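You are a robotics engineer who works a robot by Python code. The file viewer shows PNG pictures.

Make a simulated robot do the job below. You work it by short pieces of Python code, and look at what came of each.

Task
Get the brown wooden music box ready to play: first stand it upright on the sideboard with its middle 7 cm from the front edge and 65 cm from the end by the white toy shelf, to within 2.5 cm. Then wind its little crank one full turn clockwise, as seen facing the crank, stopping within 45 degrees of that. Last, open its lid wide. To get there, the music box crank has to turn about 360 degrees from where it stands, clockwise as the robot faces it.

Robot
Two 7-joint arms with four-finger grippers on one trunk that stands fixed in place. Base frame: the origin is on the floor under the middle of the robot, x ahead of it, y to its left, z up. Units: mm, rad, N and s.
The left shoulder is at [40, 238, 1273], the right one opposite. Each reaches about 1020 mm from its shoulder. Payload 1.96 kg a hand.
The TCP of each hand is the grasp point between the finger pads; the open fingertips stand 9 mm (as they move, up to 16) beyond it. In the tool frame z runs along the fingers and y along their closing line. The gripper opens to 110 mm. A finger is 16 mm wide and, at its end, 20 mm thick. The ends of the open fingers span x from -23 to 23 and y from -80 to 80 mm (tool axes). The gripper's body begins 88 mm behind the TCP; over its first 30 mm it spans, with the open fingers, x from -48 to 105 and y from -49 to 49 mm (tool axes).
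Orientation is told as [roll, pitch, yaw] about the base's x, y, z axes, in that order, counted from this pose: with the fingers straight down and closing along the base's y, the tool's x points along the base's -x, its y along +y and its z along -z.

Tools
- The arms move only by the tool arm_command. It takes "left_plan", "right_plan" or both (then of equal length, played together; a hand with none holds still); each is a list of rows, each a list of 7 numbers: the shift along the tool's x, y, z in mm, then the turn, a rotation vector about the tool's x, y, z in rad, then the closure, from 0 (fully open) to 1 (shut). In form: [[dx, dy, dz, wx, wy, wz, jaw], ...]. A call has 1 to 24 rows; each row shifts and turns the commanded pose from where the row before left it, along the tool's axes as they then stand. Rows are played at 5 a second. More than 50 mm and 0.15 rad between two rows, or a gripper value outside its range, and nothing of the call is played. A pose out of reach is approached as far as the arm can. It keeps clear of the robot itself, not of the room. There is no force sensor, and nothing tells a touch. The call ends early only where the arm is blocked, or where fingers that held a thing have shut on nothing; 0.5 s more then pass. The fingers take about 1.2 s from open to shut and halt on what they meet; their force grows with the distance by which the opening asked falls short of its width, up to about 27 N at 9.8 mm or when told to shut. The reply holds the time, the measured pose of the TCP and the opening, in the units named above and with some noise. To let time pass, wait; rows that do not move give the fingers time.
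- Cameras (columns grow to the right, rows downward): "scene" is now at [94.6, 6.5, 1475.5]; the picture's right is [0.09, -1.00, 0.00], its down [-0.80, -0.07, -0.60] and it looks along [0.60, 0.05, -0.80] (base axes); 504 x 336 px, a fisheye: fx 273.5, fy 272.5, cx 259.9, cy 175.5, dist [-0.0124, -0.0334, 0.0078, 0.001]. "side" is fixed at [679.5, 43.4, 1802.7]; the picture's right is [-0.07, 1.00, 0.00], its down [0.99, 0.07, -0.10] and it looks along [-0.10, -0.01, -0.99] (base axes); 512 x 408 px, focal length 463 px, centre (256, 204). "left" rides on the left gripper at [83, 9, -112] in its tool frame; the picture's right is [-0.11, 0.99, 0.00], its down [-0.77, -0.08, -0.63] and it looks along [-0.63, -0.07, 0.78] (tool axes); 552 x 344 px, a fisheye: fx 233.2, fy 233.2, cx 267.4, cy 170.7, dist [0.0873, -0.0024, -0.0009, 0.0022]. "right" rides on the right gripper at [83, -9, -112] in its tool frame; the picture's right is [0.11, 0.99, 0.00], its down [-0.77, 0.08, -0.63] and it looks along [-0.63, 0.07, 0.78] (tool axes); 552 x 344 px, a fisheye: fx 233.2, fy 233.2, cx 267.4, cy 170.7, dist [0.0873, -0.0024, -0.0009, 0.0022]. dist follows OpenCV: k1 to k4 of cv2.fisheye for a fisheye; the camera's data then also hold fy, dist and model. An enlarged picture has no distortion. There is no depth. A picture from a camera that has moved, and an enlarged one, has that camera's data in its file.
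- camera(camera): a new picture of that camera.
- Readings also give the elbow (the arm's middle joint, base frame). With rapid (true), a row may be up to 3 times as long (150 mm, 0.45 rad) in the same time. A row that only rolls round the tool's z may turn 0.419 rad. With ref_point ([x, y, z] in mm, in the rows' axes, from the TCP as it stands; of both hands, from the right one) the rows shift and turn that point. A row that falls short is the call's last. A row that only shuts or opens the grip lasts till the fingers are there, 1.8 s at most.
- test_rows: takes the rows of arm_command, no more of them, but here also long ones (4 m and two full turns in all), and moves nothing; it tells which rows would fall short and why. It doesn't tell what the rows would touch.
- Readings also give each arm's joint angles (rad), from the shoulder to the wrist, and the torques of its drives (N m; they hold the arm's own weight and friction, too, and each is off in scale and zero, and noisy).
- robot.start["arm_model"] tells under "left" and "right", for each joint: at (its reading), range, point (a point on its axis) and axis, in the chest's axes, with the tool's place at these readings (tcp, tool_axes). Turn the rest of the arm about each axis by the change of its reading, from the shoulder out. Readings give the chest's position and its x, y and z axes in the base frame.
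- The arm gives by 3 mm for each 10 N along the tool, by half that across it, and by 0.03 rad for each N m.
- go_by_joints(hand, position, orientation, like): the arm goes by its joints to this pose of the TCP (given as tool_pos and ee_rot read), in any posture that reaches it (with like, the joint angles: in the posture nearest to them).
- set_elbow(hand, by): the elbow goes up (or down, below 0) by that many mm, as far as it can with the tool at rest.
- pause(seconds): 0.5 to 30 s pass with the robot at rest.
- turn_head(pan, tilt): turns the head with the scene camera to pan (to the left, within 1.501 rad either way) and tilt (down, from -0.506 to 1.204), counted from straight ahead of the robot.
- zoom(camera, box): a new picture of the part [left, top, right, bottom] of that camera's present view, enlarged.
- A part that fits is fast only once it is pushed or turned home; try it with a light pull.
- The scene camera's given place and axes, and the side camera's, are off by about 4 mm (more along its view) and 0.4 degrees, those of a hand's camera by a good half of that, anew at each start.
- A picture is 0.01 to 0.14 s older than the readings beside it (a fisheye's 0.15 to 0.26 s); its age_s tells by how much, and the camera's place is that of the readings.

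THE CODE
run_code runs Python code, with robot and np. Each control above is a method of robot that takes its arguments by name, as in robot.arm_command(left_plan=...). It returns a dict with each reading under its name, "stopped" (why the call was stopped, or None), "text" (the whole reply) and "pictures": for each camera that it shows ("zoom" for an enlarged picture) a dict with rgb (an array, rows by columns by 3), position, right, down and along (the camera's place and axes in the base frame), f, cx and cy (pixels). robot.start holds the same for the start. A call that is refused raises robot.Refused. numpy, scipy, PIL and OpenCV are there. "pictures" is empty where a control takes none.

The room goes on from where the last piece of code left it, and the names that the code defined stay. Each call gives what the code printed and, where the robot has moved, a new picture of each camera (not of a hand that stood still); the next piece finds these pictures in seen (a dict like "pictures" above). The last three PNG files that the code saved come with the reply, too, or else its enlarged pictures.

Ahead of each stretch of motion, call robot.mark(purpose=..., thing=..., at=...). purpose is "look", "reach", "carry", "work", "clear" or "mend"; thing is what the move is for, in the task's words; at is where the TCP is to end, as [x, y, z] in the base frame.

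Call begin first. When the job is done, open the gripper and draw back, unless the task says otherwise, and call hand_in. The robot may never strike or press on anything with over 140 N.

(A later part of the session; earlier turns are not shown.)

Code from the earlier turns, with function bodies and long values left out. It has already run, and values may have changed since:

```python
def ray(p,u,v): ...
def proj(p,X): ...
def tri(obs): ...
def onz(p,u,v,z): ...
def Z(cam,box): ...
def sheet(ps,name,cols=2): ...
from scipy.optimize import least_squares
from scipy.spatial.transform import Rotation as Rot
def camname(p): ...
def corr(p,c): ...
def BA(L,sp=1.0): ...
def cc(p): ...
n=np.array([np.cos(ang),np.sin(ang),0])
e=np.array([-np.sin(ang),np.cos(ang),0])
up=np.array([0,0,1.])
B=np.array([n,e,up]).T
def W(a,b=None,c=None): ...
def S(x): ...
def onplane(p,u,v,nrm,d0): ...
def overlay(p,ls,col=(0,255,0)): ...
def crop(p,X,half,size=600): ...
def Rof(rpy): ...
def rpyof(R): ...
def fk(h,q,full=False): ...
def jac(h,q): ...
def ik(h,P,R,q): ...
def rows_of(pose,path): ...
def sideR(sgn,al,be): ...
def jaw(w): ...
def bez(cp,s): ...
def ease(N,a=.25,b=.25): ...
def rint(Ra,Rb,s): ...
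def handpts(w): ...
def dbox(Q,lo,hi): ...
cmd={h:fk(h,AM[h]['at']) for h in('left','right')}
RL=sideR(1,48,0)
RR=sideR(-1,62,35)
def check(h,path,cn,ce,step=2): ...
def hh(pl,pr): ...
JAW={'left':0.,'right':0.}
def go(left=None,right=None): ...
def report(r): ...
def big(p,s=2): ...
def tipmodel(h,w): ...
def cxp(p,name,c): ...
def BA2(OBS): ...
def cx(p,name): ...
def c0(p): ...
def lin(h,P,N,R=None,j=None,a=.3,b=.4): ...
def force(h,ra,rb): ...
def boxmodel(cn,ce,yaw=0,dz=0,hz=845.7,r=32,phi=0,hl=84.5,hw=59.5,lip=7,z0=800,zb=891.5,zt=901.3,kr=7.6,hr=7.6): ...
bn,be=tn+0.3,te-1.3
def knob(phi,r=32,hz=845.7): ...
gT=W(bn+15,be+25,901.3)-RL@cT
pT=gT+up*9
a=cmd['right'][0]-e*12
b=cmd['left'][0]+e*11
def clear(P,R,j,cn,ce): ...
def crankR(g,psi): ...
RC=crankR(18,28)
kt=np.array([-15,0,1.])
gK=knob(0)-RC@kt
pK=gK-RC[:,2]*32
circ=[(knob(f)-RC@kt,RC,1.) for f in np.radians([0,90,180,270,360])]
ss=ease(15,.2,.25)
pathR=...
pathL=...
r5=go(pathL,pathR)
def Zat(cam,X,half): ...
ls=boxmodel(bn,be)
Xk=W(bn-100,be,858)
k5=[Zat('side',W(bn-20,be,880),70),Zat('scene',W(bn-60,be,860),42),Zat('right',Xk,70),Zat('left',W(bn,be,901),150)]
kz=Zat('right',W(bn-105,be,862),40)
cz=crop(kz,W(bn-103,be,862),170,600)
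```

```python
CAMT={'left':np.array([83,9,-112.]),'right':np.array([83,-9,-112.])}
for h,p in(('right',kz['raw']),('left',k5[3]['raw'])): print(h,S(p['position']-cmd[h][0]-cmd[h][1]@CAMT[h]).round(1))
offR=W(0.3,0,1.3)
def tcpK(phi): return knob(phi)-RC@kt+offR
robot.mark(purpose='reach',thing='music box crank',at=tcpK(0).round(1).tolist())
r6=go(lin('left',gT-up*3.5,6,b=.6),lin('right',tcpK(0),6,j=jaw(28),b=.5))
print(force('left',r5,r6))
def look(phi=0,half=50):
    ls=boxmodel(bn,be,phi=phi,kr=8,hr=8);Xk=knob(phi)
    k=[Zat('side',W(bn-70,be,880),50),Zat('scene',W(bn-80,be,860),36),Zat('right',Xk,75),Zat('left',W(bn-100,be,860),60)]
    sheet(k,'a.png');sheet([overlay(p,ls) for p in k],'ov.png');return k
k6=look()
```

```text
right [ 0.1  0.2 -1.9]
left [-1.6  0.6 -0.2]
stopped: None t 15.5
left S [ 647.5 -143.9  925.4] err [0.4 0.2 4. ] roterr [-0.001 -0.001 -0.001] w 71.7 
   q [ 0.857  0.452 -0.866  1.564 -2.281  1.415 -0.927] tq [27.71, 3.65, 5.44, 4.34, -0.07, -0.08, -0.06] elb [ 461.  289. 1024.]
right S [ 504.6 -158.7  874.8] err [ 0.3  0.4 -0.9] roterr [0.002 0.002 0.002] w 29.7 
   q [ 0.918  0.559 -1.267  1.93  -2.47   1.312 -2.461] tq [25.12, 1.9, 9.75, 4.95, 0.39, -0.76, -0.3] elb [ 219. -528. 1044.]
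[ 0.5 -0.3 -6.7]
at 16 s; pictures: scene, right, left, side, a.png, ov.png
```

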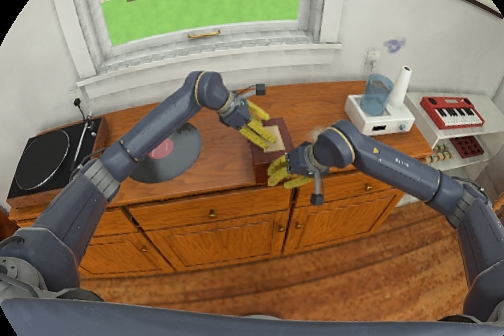

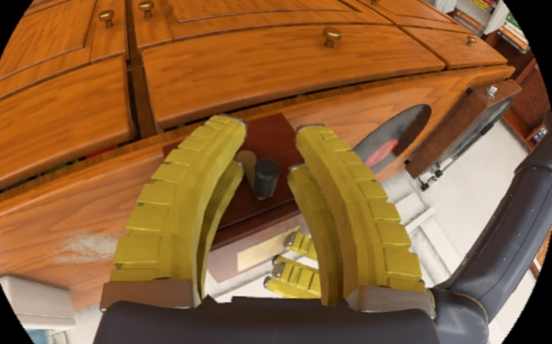

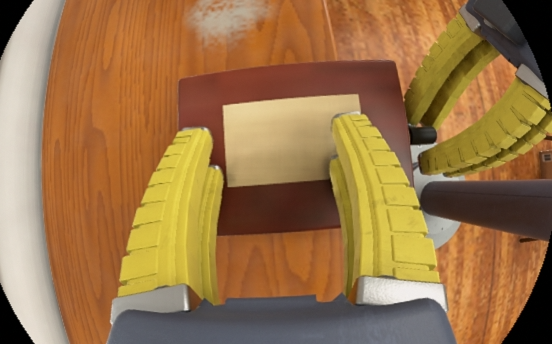

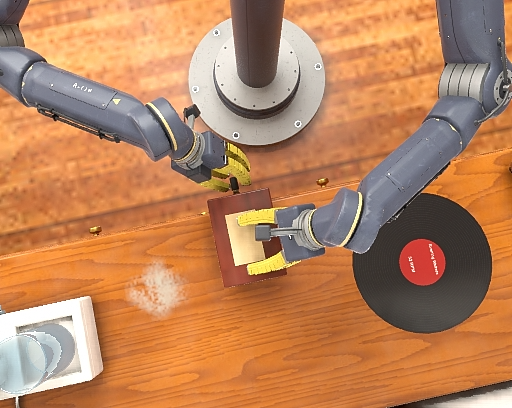

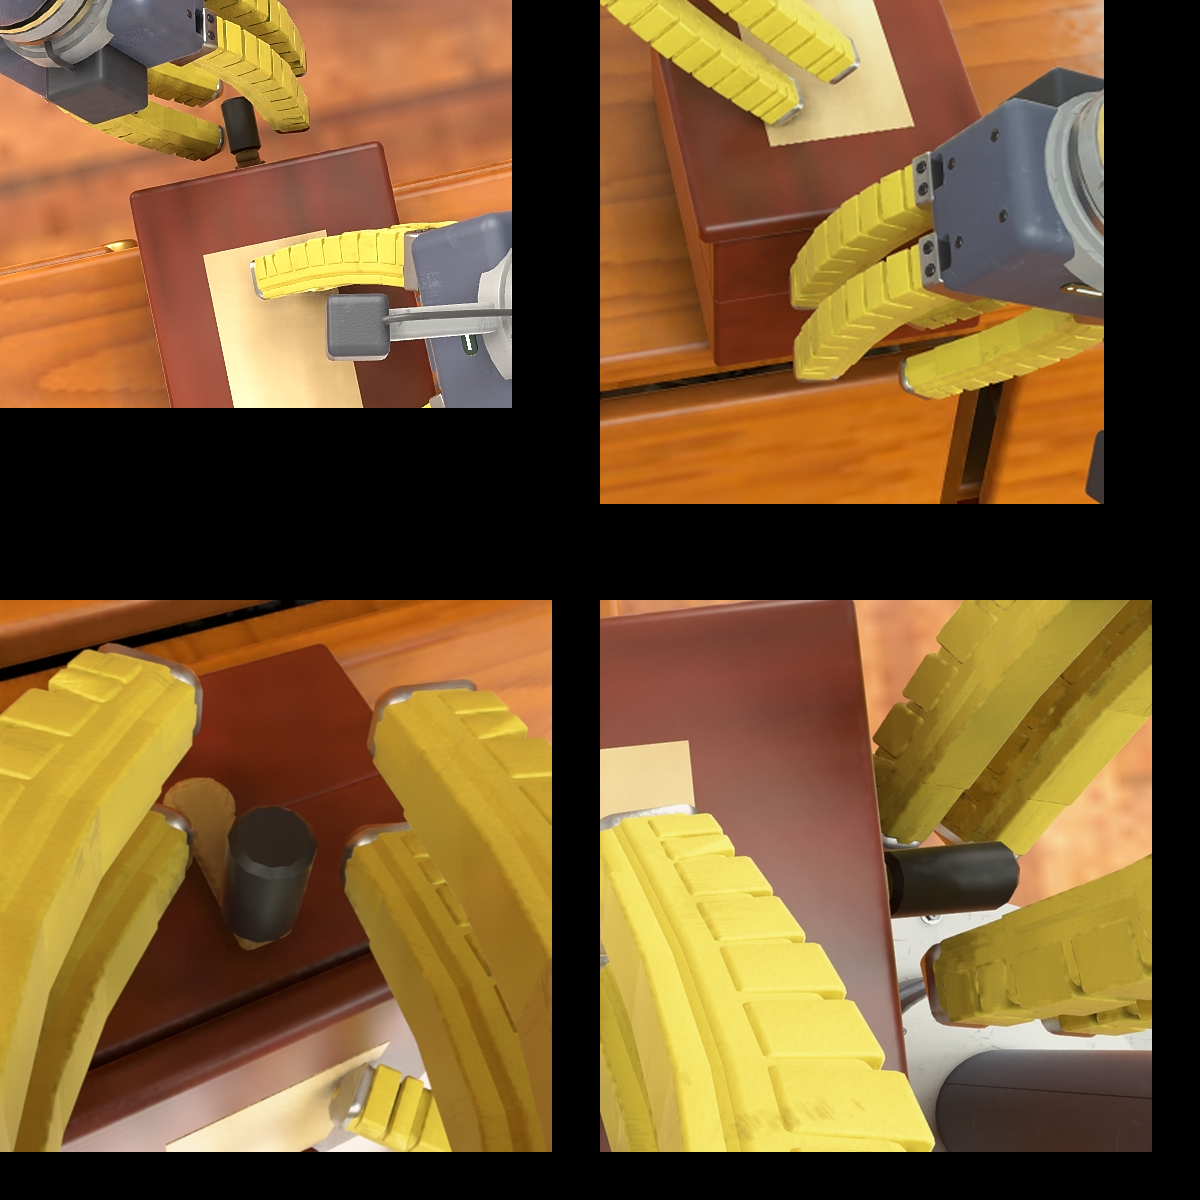

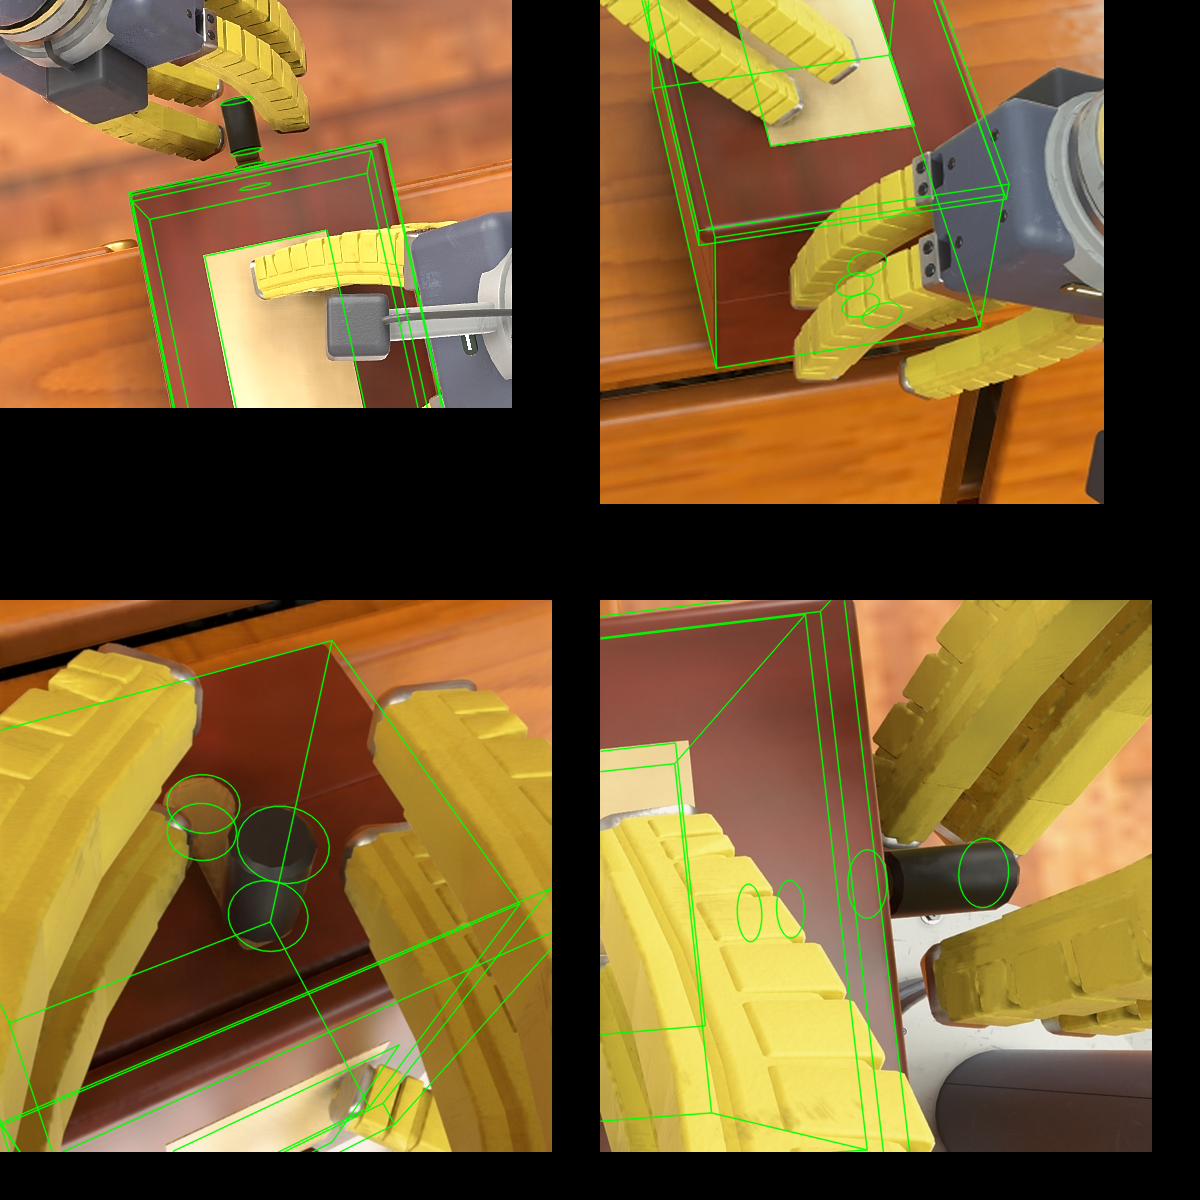

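```python
robot.mark(purpose='reach',thing='music box crank',at=tcpK(0).round(1).tolist())
r7=go(None,[(tcpK(0),RC,jaw(7))])
k7=look()
```

```text
stopped: None t 16.5
left S [ 647.5 -143.9  925.4] err [0.4 0.2 4. ] roterr [-0.001 -0.001 -0.001] w 71.7 
   q [ 0.859  0.452 -0.866  1.564 -2.281  1.415 -0.927] tq [26.9, 3.52, 5.75, 3.91, -0.03, -0.12, -0.07] elb [ 464.  290. 1023.]
right S [ 504.5 -158.6  875. ] err [ 0.2  0.5 -0.7] roterr [0.002 0.002 0.002] w 13.7 
   q [ 0.918  0.559 -1.267  1.93  -2.47   1.312 -2.461] tq [24.96, 2.94, 10.64, 4.12, 0.31, -0.67, -0.21] elb [ 219. -528. 1044.]
at 17 s; pictures: scene, right, side, a.png, ov.png
```

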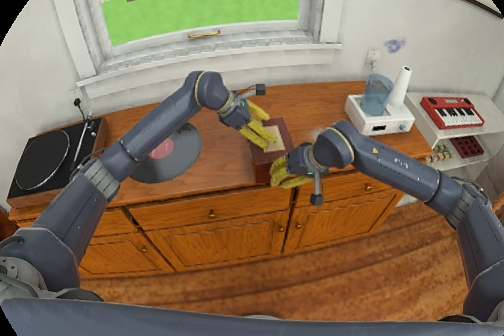

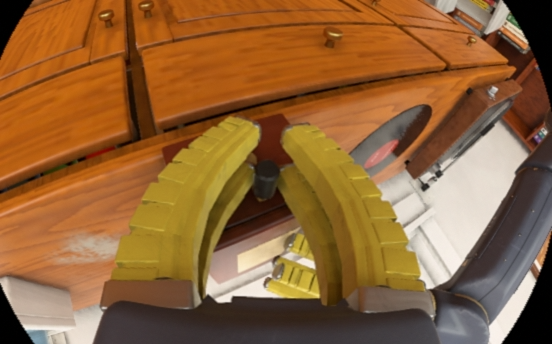

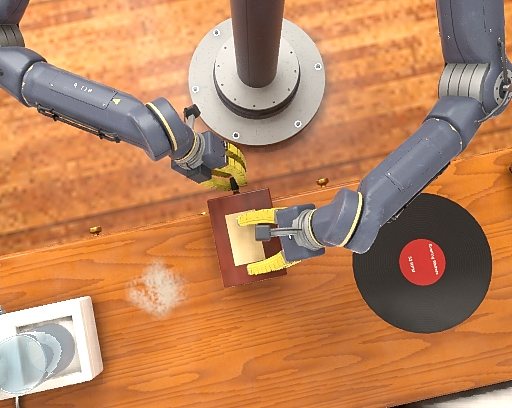

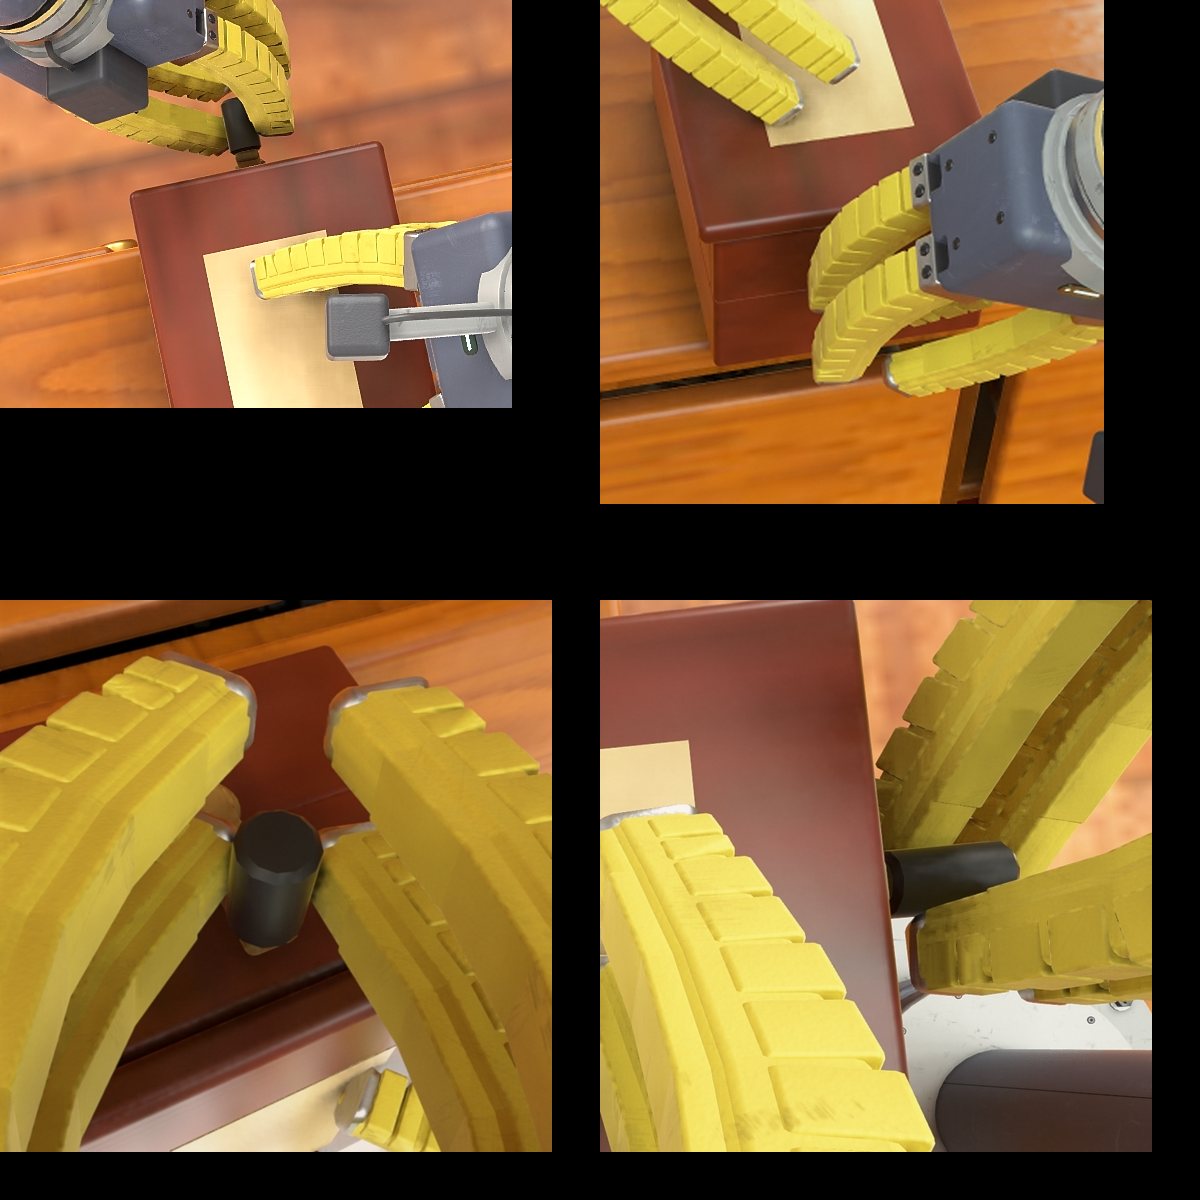

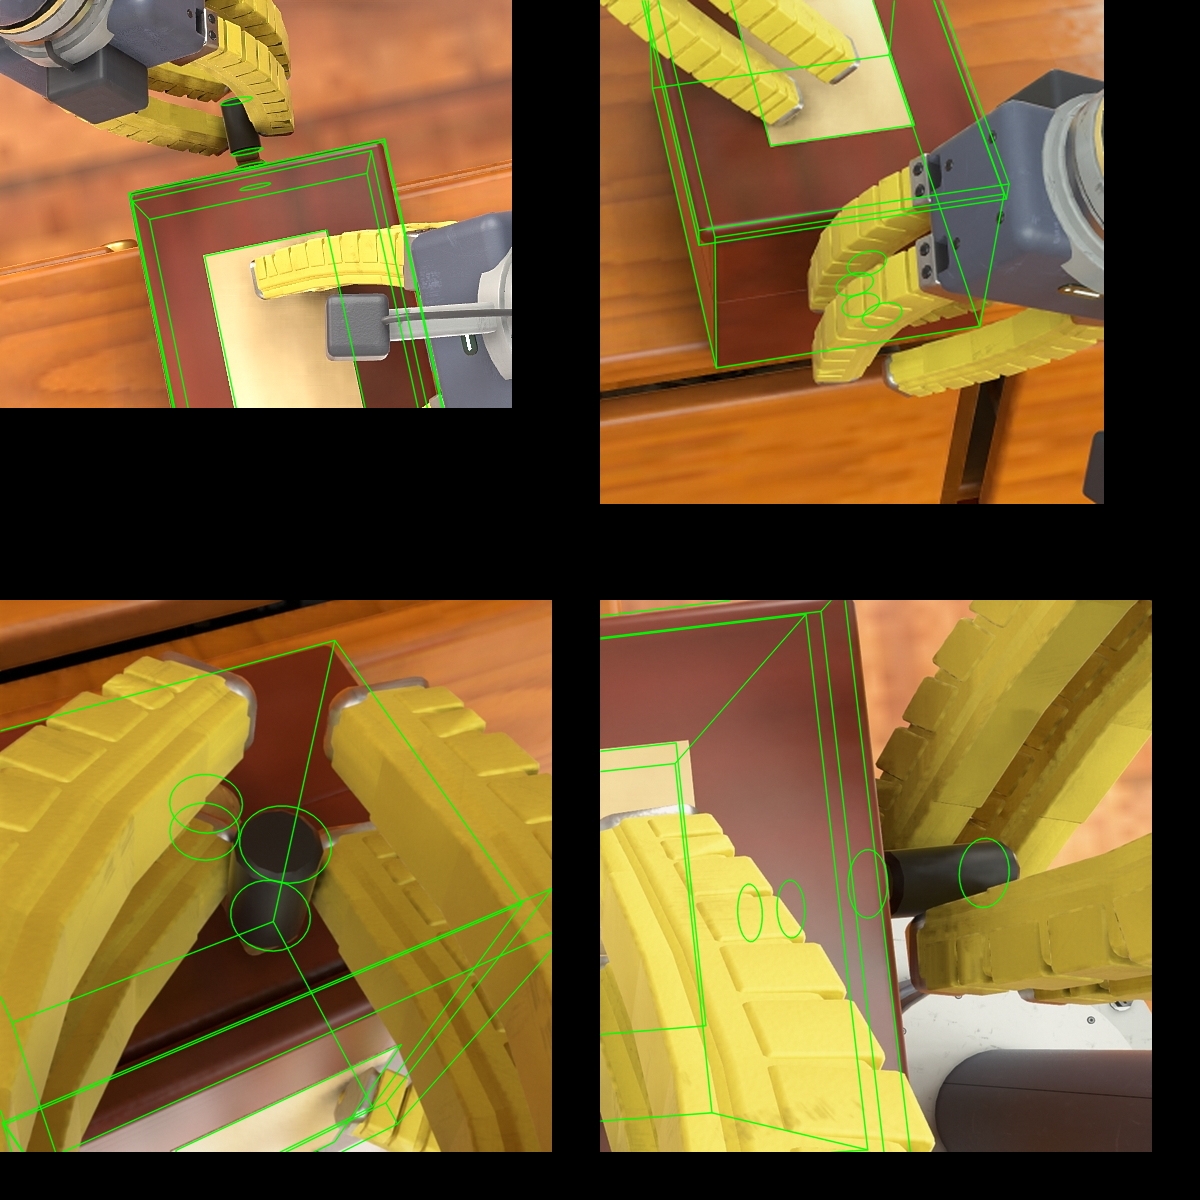

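```python
robot.mark(purpose='work',thing='music box crank',at=tcpK(np.pi/2).round(1).tolist())
r8=go(None,[(tcpK(np.pi/2*s),RC,jaw(7)) for s in ease(8,.25,.2)])
print(force('right',r7,r8),force('left',r5,r8))
k8=look(np.pi/2)
```

```text
stopped: None t 18.4
left S [ 647.8 -144.5  925.4] err [ 0.7 -0.4  4. ] roterr [-0.001 -0.002  0.002] w 71.2 
   q [ 0.857  0.45  -0.866  1.564 -2.283  1.414 -0.923] tq [26.72, 4.31, 5.61, 4.0, -0.05, 0.19, -0.14] elb [ 463.  291. 1022.]
right S [ 503.8 -189.7  842.1] err [-0.5  1.4 -1.6] roterr [0.004 0.002 0.003] w 10.1 
   q [ 0.864  0.604 -1.25   1.878 -2.426  1.241 -2.546] tq [24.53, 7.01, 9.55, 4.12, 0.05, -0.25, -0.06] elb [ 194. -539. 1032.]
[-5.4 -5.8  1.8] [-0.   1.  -7.3]
at 18 s; pictures: scene, right, side, a.png, ov.png
```

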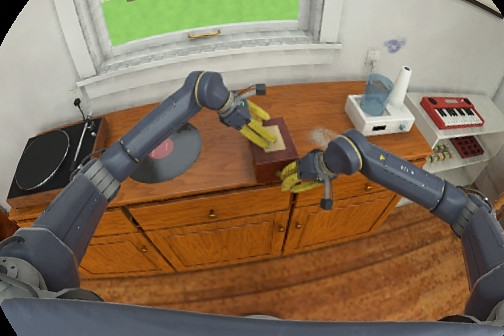

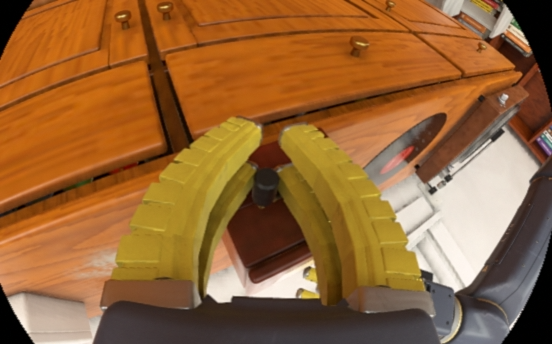

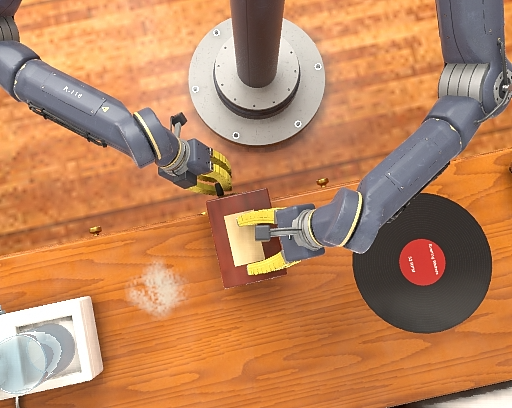

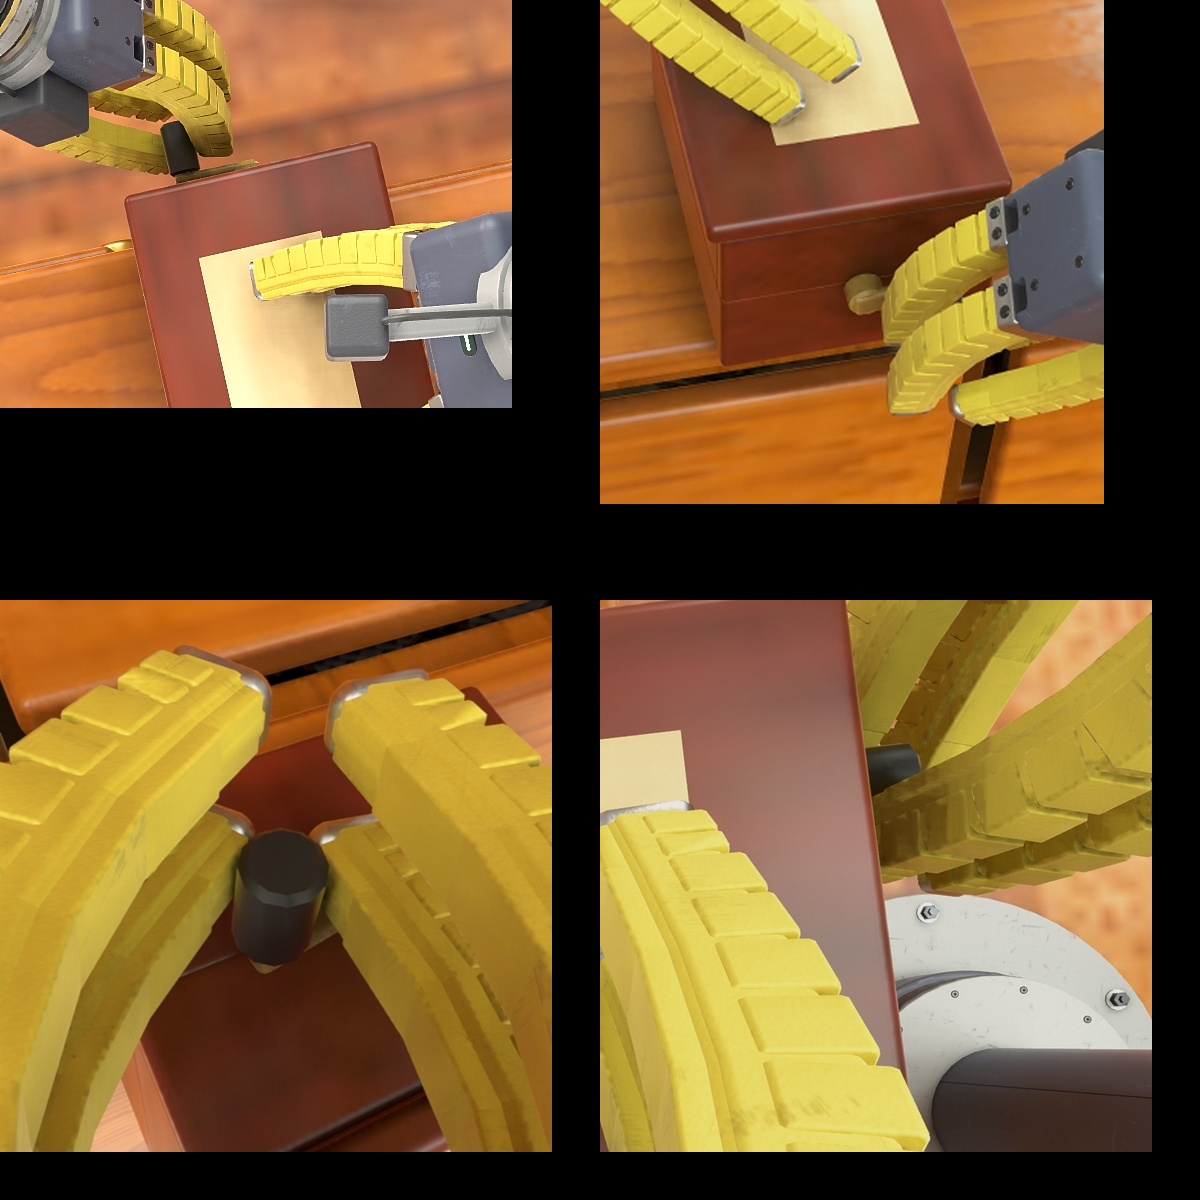

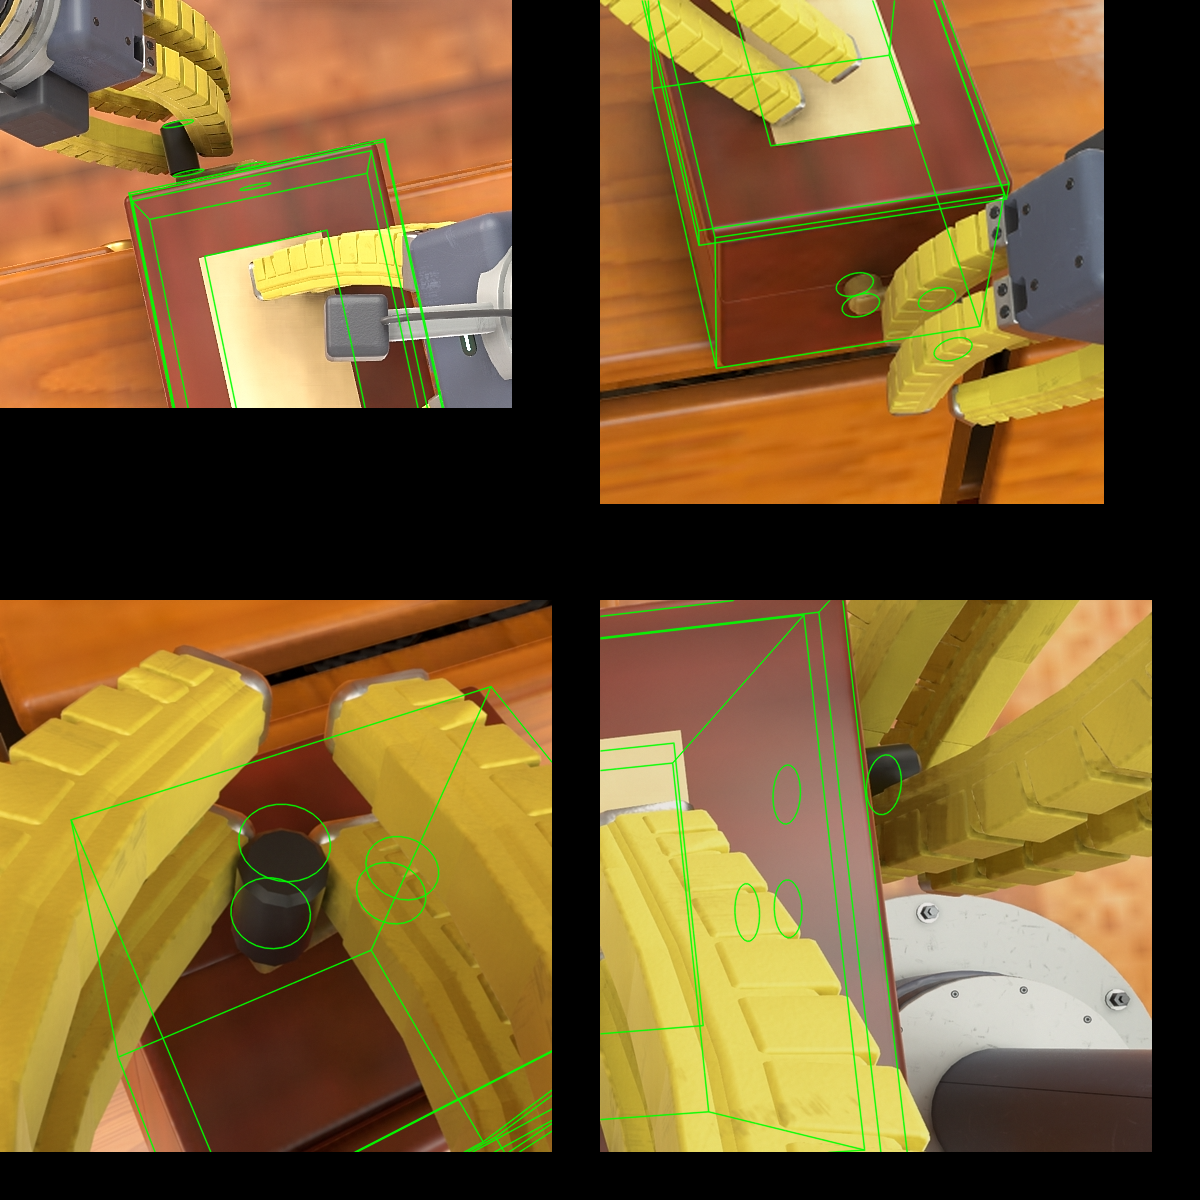

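```python
kz8=Zat('right',knob(np.pi/2),35)
def cropuv(p,u,v,half):
    o,d=ray(p,u,v);return crop(p,o+d*100,half)
cs=[cropuv(k6[2],272,255,75),cropuv(k7[2],275,255,75),cropuv(k8[2],282,275,75),kz8]
def gam(p,g=.55):
    q=dict(p);q['rgb']=(255*(np.asarray(p['rgb'])/255.)**g).astype(np.uint8);return q
sheet([gam(c) for c in cs],'a.png')
l8=Zat('left',W(bn,be,901),130);s8=Zat('side',W(bn,be,901),60)
sheet([l8,s8],'b.png')
```

```text
at 18 s; pictures: a.png, b.png
```

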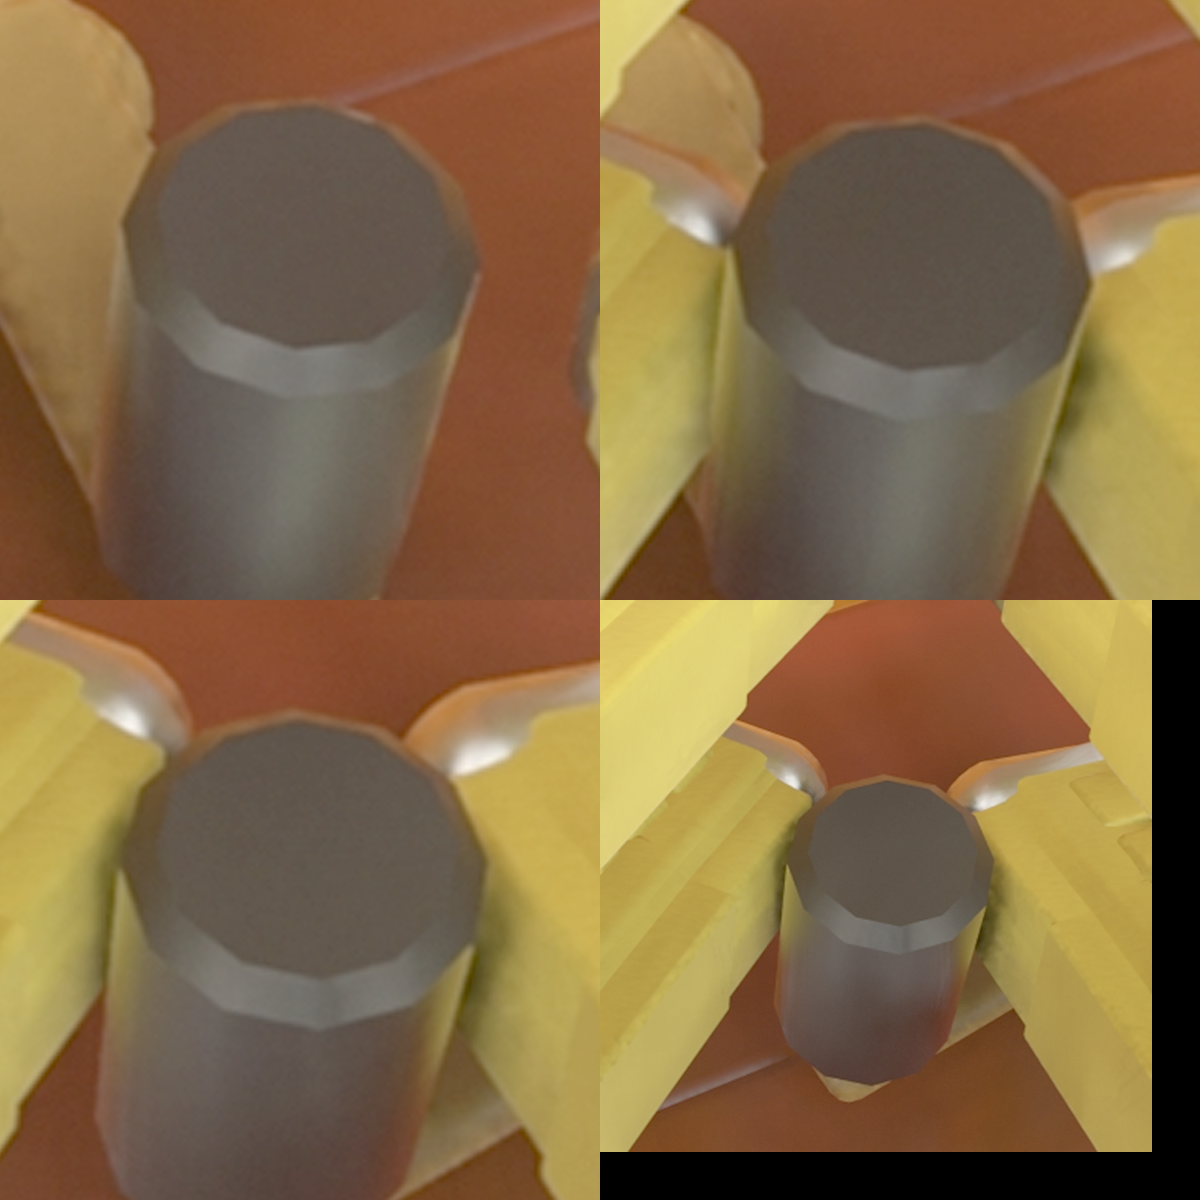

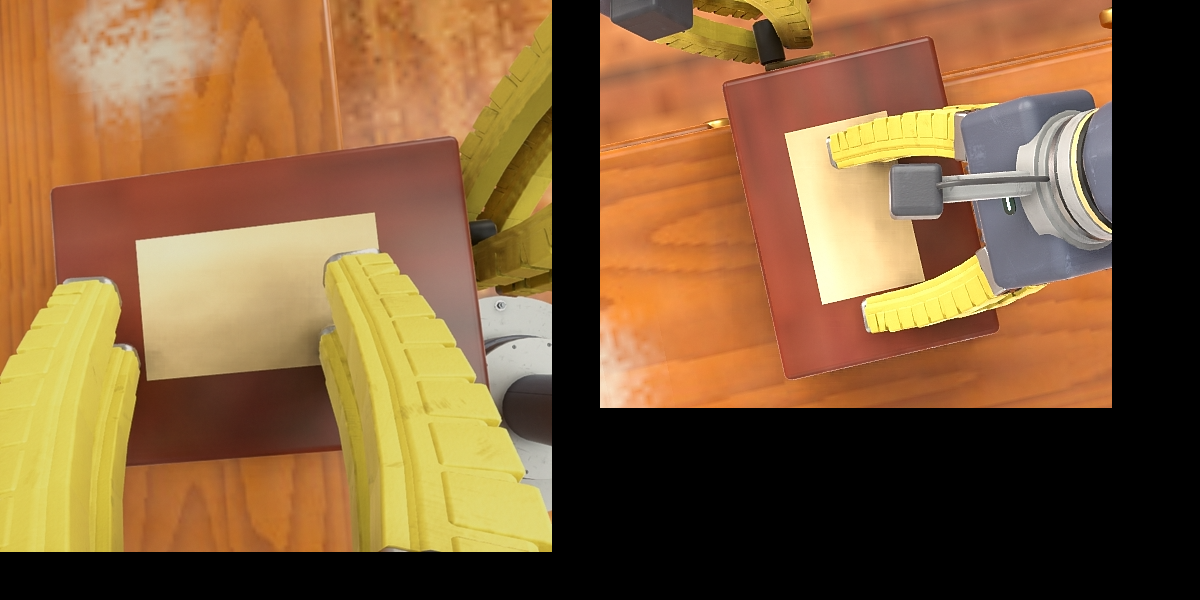

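```python
def facets(p,uv,nn):
    Pn=np.array([S(onplane(p,u,v,n,nn)) for u,v in uv])[:,1:]
    s=least_squares(lambda x:np.linalg.norm(Pn-x[:2],axis=1)-x[2],np.r_[Pn.mean(0),8]).x
    a=np.arctan2(-(Pn[:,0]-s[0]),Pn[:,1]-s[1])
    return s.round(2),(np.degrees(np.angle(np.exp(12j*a).mean()))/12).round(1),(np.degrees(a)%30).round(0)
nn=bn-84.5-39.5
print(facets(cs[0],[(122,222),(481,268),(291,397),(388,389),(192,366),(456,343),(222,105)],nn))
print(facets(cs[1],[(133,240),(492,282),(303,418),(401,409),(468,362),(205,388),(232,121)],nn))
print(facets(cs[2],[(322,428),(220,411),(412,405),(472,346),(487,267),(122,270),(296,111)],nn+1))
def boxpose(p,uvs,model):
    A=np.array([S(onplane(p,u,v,up,901.7))[:2] for u,v in uvs]);M=np.array(model,float)
    a=A-A.mean(0);m=M-M.mean(0);y=np.arctan2((m[:,0]*a[:,1]-m[:,1]*a[:,0]).sum(),(m*a).sum())
    Ry=np.array([[np.cos(y),-np.sin(y)],[np.sin(y),np.cos(y)]]);c=A.mean(0)-Ry@M.mean(0)
    return c.round(1),round(np.degrees(y),2),np.abs(A-c-M@Ry.T).max().round(1)
print(boxpose(s8,[(184.5,133),(286,110.5),(221.5,304)],[(-50,-30),(-50,30),(50,-30)]))
print(boxpose(l8,[(136,240),(375,212.5),(147,380.5)],[(50,-30),(-50,-30),(50,30)]))
print('before',boxpose(k5[0],[(204,167),(291,149.5),(234,315)],[(-50,-30),(-50,30),(50,-30)]),boxpose(k5[3],[(162,237),(348,218),(169,347)],[(50,-30),(-50,-30),(50,30)]))
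print(r8['text'])
```

```text
(array([-162.07,  876.3 ,    7.95]), 0.5, array([ 0.,  2., 30., 29.,  2.,  1., 29.]))
(array([-161.98,  877.47,    7.99]), -0.0, array([ 1., 30., 29., 29.,  1.,  1., 30.]))
(array([-194.75,  849.48,    7.98]), -7.9, array([21., 22., 22., 23., 23., 21., 23.]))
(array([ 632.1, -163.2]), 0.52, 0.1)
(array([ 631.1, -162.5]), 0.49, 1.1)
before (array([ 631.8, -161.4]), -0.2, 0.4) (array([ 630.6, -160.7]), -0.18, 0.5)
time_s: 18.4
left_tool_pos: [662.3, 43.0, 925.4]
left_ee_rot: [-0.003, 0.734, 1.855]
left_width: 71.2
left_joint angles: [0.857, 0.45, -0.866, 1.564, -2.283, 1.414, -0.923]
left_joint torques: [26.72, 4.31, 5.61, 4.0, -0.05, 0.19, -0.14]
left_elbow: [363.1, 409.2, 1021.7]
right_tool_pos: [536.8, -40.8, 842.1]
right_ee_rot: [0.514, -0.274, 0.135]
right_width: 10.1
right_joint angles: [0.864, 0.604, -1.25, 1.878, -2.426, 1.241, -2.546]
right_joint torques: [24.53, 7.01, 9.55, 4.12, 0.05, -0.25, -0.06]
right_elbow: [337.1, -463.2, 1032.4]
right joints allow a turn about the tool's z of: [6.109, -2.094]
chest position: [0.2, -0.6, 1273.5]
chest axes: [[1.0, 0.0, 0.0002], [0.0, 1.0, 0.0], [-0.0002, 0.0, 1.0]]
head pan, tilt: [0.087, 0.925]
at 18 s; pictures: none, as the robot has not moved
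```

```python
bn,be,byaw=632.1,-163.0,np.radians(0.5)
def BX(): return B@Rot.from_euler('z',byaw).as_matrix()
def WB(a,b,c): return W(bn,be,0)+BX()@np.array([a,b,c],float)
def knob(phi,r=32,hz=845.6,out=29): return WB(-84.5-out,-r*np.sin(phi),hz+r*np.cos(phi))
ph0=np.radians(82.5)
RA=Rot.from_euler('z',byaw).as_matrix()@crankR(90,28)
ka=np.array([-15,0,5.5])
k0=cmd['right'][1].T@(knob(ph0)+offR-cmd['right'][0]);print(k0)
piv=[]
for s in ease(12,.25,.25):
    R=rint(RC,RA,s);kk=k0+(ka-k0)*min(1,s*2)
    piv.append((knob(ph0,out=29+3.5*np.sin(np.pi*s))+offR-R@kk,R,jaw(27)))
def rollpose(phi,j):
    R=Rot.from_rotvec(BX()[:,0]*(phi-ph0)).as_matrix()@RA
    return (knob(phi)+offR-R@ka,R,j)
rol=[rollpose(f,1.) for f in np.linspace(ph0,2*np.pi,11)[1:]]
check('right',piv+rol,bn,be,1);print(hh([(gT,RL,JAW['left'])]*22,piv+rol))
print(robot.test_rows(right_plan=rows_of(cmd['right'],piv+rol))['text'])
```

```text
[-16.80273176  -0.66026469  -3.63831426]
right max step 12.6 0.484
0 [ 504. -191.  844.] [ 0.85  0.61 -1.25  1.89 -2.46  1.23 -2.52] 0.0 elb [ 190. -541. 1031.] wr [ 429. -292. 1033.] [16.5 26.  -7.5 36.4]
1 [ 504. -191.  844.] [ 0.82  0.62 -1.23  1.93 -2.55  1.2  -2.46] 0.0 elb [ 179. -542. 1023.] wr [ 414. -290. 1028.] [16.2 27.3 -7.7 37.2]
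2 [ 504. -191.  844.] [ 0.75  0.63 -1.21  1.98 -2.71  1.15 -2.36] 0.0 elb [ 160. -541. 1008.] wr [ 390. -284. 1018.] [16.2 28.9 -7.7 39. ]
3 [ 503. -191.  844.] [ 0.66  0.63 -1.18  2.03 -2.86  1.11 -2.25] 0.0622 elb [ 136. -536.  986.] wr [ 363. -276. 1002.] [16.7 29.9 -7.7 41.6]
4 [ 503. -192.  843.] [ 0.47  0.58 -0.99  2.08 -2.86  1.12 -2.32] 0.2546 elb [  92. -504.  938.] wr [ 337. -267.  989.] [17.7 29.9 -7.5 44.6]
5 [ 502. -192.  843.] [ 0.16  0.37 -0.61  2.09 -2.86  1.13 -2.69] 0.3336 elb [  20. -401.  863.] wr [ 315. -258.  971.] [19.  29.  -5.7 47.7]
6 [ 504. -191.  842.] [-0.04  0.11 -0.35  2.07 -2.86  1.01 -3.  ] 0.315 elb [ -24. -278.  831.] wr [ 301. -245.  943.] [19.  27.8 -5.5 46.5]
7 [ 506. -190.  840.] [-0.11  0.02 -0.3   2.02 -2.86  0.79 -3.  ] 0.3118 elb [ -43. -234.  830.] wr [ 292. -230.  914.] [18.8 26.4 -5.4 44.3]
8 [ 509. -189.  839.] [-0.15 -0.04 -0.28  1.95 -2.86  0.53 -3.  ] 0.2599 elb [ -55. -205.  832.] wr [ 286. -214.  883.] [18.5 25.2 -5.4 40.4]
9 [ 511. -189.  838.] [-0.17 -0.07 -0.28  1.88 -2.86  0.31 -3.  ] 0.1883 elb [ -59. -191.  833.] wr [ 285. -201.  858.] [18.3 24.2 -5.8 35.8]
10 [ 513. -189.  838.] [-0.17 -0.08 -0.28  1.84 -2.86  0.18 -3.  ] 0.1381 elb [ -59. -185.  834.] wr [ 285. -193.  843.] [18.2 23.6 -6.1 32.5]
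11 [ 514. -189.  838.] [-0.17 -0.08 -0.28  1.82 -2.86  0.13 -3.  ] 0.1206 elb [ -59. -184.  834.] wr [ 286. -191.  838.] [18.1 23.5 -6.2 31.5]
12 [ 514. -182.  827.] [-0.18 -0.11 -0.27  1.79 -2.68  0.1  -2.83] 0.0 elb [ -59. -173.  836.] wr [ 286. -184.  827.] [17.8 38.2 -5.4 31.3]
13 [ 513. -171.  821.] [-0.19 -0.13 -0.27  1.77 -2.44  0.09 -2.61] 0.0 elb [ -59. -161.  838.] wr [ 286. -172.  821.] [17.9 50.4 -5.9 31.3]
14 [ 513. -158.  821.] [-0.2  -0.18 -0.25  1.76 -2.21  0.1  -2.4 ] 0.0 elb [ -58. -141.  842.] wr [ 286. -160.  821.] [18.  46.3 -5.2 31.3]
15 [ 513. -147.  827.] [-0.23 -0.27 -0.19  1.77 -2.04  0.19 -2.21] 0.0 elb [ -56. -105.  852.] wr [ 285. -149.  827.] [18.1 37.7 -5.4 31.5]
16 [ 513. -140.  837.] [-0.25 -0.4  -0.08  1.8  -2.03  0.36 -1.93] 0.0 elb [-46. -52. 872.] wr [ 285. -141.  837.] [18.2 31.5 -6.3 33.4]
17 [ 513. -138.  850.] [-0.26 -0.4  -0.1   1.83 -2.15  0.36 -1.33] 0.0001 elb [-47. -51. 872.] wr [ 285. -140.  850.] [18.2 21.4 -7.9 38.8]
18 [ 513. -142.  862.] [-0.25 -0.4  -0.1   1.87 -2.25  0.38 -0.75] 0.0003 elb [-47. -51. 872.] wr [ 285. -144.  862.] [18.1 15.4 -7.7 44.5]
19 [ 513. -152.  870.] [-0.25 -0.4  -0.08  1.9  -2.32  0.41 -0.21] 0.0002 elb [-44. -52. 871.] wr [ 285. -154.  870.] [18.1 15.2 -6.  53.8]
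20 [ 513. -164.  873.] [-0.24 -0.4  -0.06  1.91 -2.33  0.45  0.28] 0.0001 elb [-41. -54. 870.] wr [ 286. -166.  873.] [18.  15.1 -3.3 59.2]
21 [ 514. -176.  870.] [-0.23 -0.4  -0.02  1.91 -2.3   0.48  0.72] 0.0 elb [-37. -57. 869.] wr [ 286. -178.  870.] [17.8 15.1 -3.8 51.2]
[75, 76, 75, 74, 74, 74, 74, 74, 73, 73, 73, 73, 89, 86, 79, 74, 72, 65, 61, 61, 60, 64]
right hand would fall short: row 5, 6, 7, 8, 9, 10, 11, 12, 13, 14, 15, 16, 17, 18, 19, 20, 21, 22 (row 5: joint 5 at its end (1 is at the shoulder); short by 1.0 mm and 0.175 rad; another posture of the arm reaches the last pose)
at 18 s; pictures: scene, side
```

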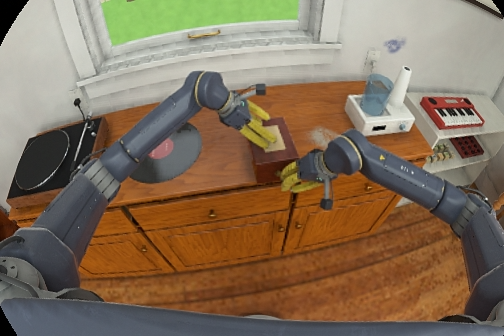

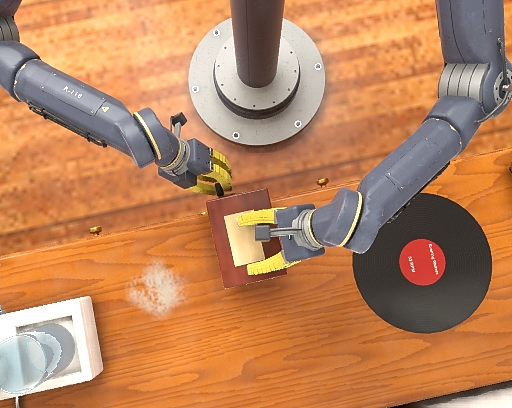

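```python
psi=np.radians(28);zi=W(0,np.sin(psi),-np.cos(psi));yi=W(0,np.cos(psi),np.sin(psi))
nK=S(cmd['right'][0])[0]
def tcpK(phi,dz,dy):
    p=knob(phi)-RC@kt+offR-dz*zi-dy*yi
    return p+n*(nK-p@n)
print(S(tcpK(ph0,-5,-.66)-cmd['right'][0]))
ph1=np.radians(140)
path=[]
for s in ease(6,.3,.2):
    f=ph0+(ph1-ph0)*s
    path.append((tcpK(f,-5-1.2*min(1,3*s)-7.3*(f-ph0),-.66-.4*s),RC,jaw(3)))
robot.mark(purpose='work',thing='music box crank',at=path[-1][0].round(1).tolist())
r9=go(None,path)
print(force('right',r7,r9),force('left',r5,r9))
def look(phi=0):
    ls=boxmodel(bn,be,yaw=byaw,phi=phi,kr=8,hr=8);Xk=knob(phi)
    k=[Zat('side',W(bn-20,be,880),65),Zat('scene',W(bn-80,be,850),36),Zat('right',Xk,55),Zat('left',W(bn,be,901),130)]
    sheet([k[0],k[1],gam(k[2],.7),k[3]],'a.png');sheet([overlay(p,ls) for p in k],'ov.png');return k
k9=look(ph1)
```

```text
[-0.          0.01461392 -0.02804858]
stopped: None t 20.0
left S [ 647.8 -144.5  925.4] err [ 0.7 -0.4  4. ] roterr [-0.001 -0.002  0.002] w 71.2 
   q [ 0.857  0.45  -0.866  1.564 -2.283  1.414 -0.923] tq [26.57, 4.07, 5.47, 4.09, -0.14, 0.15, -0.11] elb [ 463.  291. 1022.]
right S [ 505.  -175.1  806.8] err [ 0.6  0.5 -0.9] roterr [ 0.005  0.003 -0.005] w 6.0 
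   q [ 0.819  0.565 -1.272  1.822 -2.47   1.189 -2.527] tq [24.22, 4.25, 9.54, 5.21, 0.43, -0.69, -0.11] elb [ 191. -527. 1014.]
[-4.5 -1.8  1.9] [-0.   0.5 -7.6]
at 20 s; pictures: scene, right, side, a.png, ov.png
```

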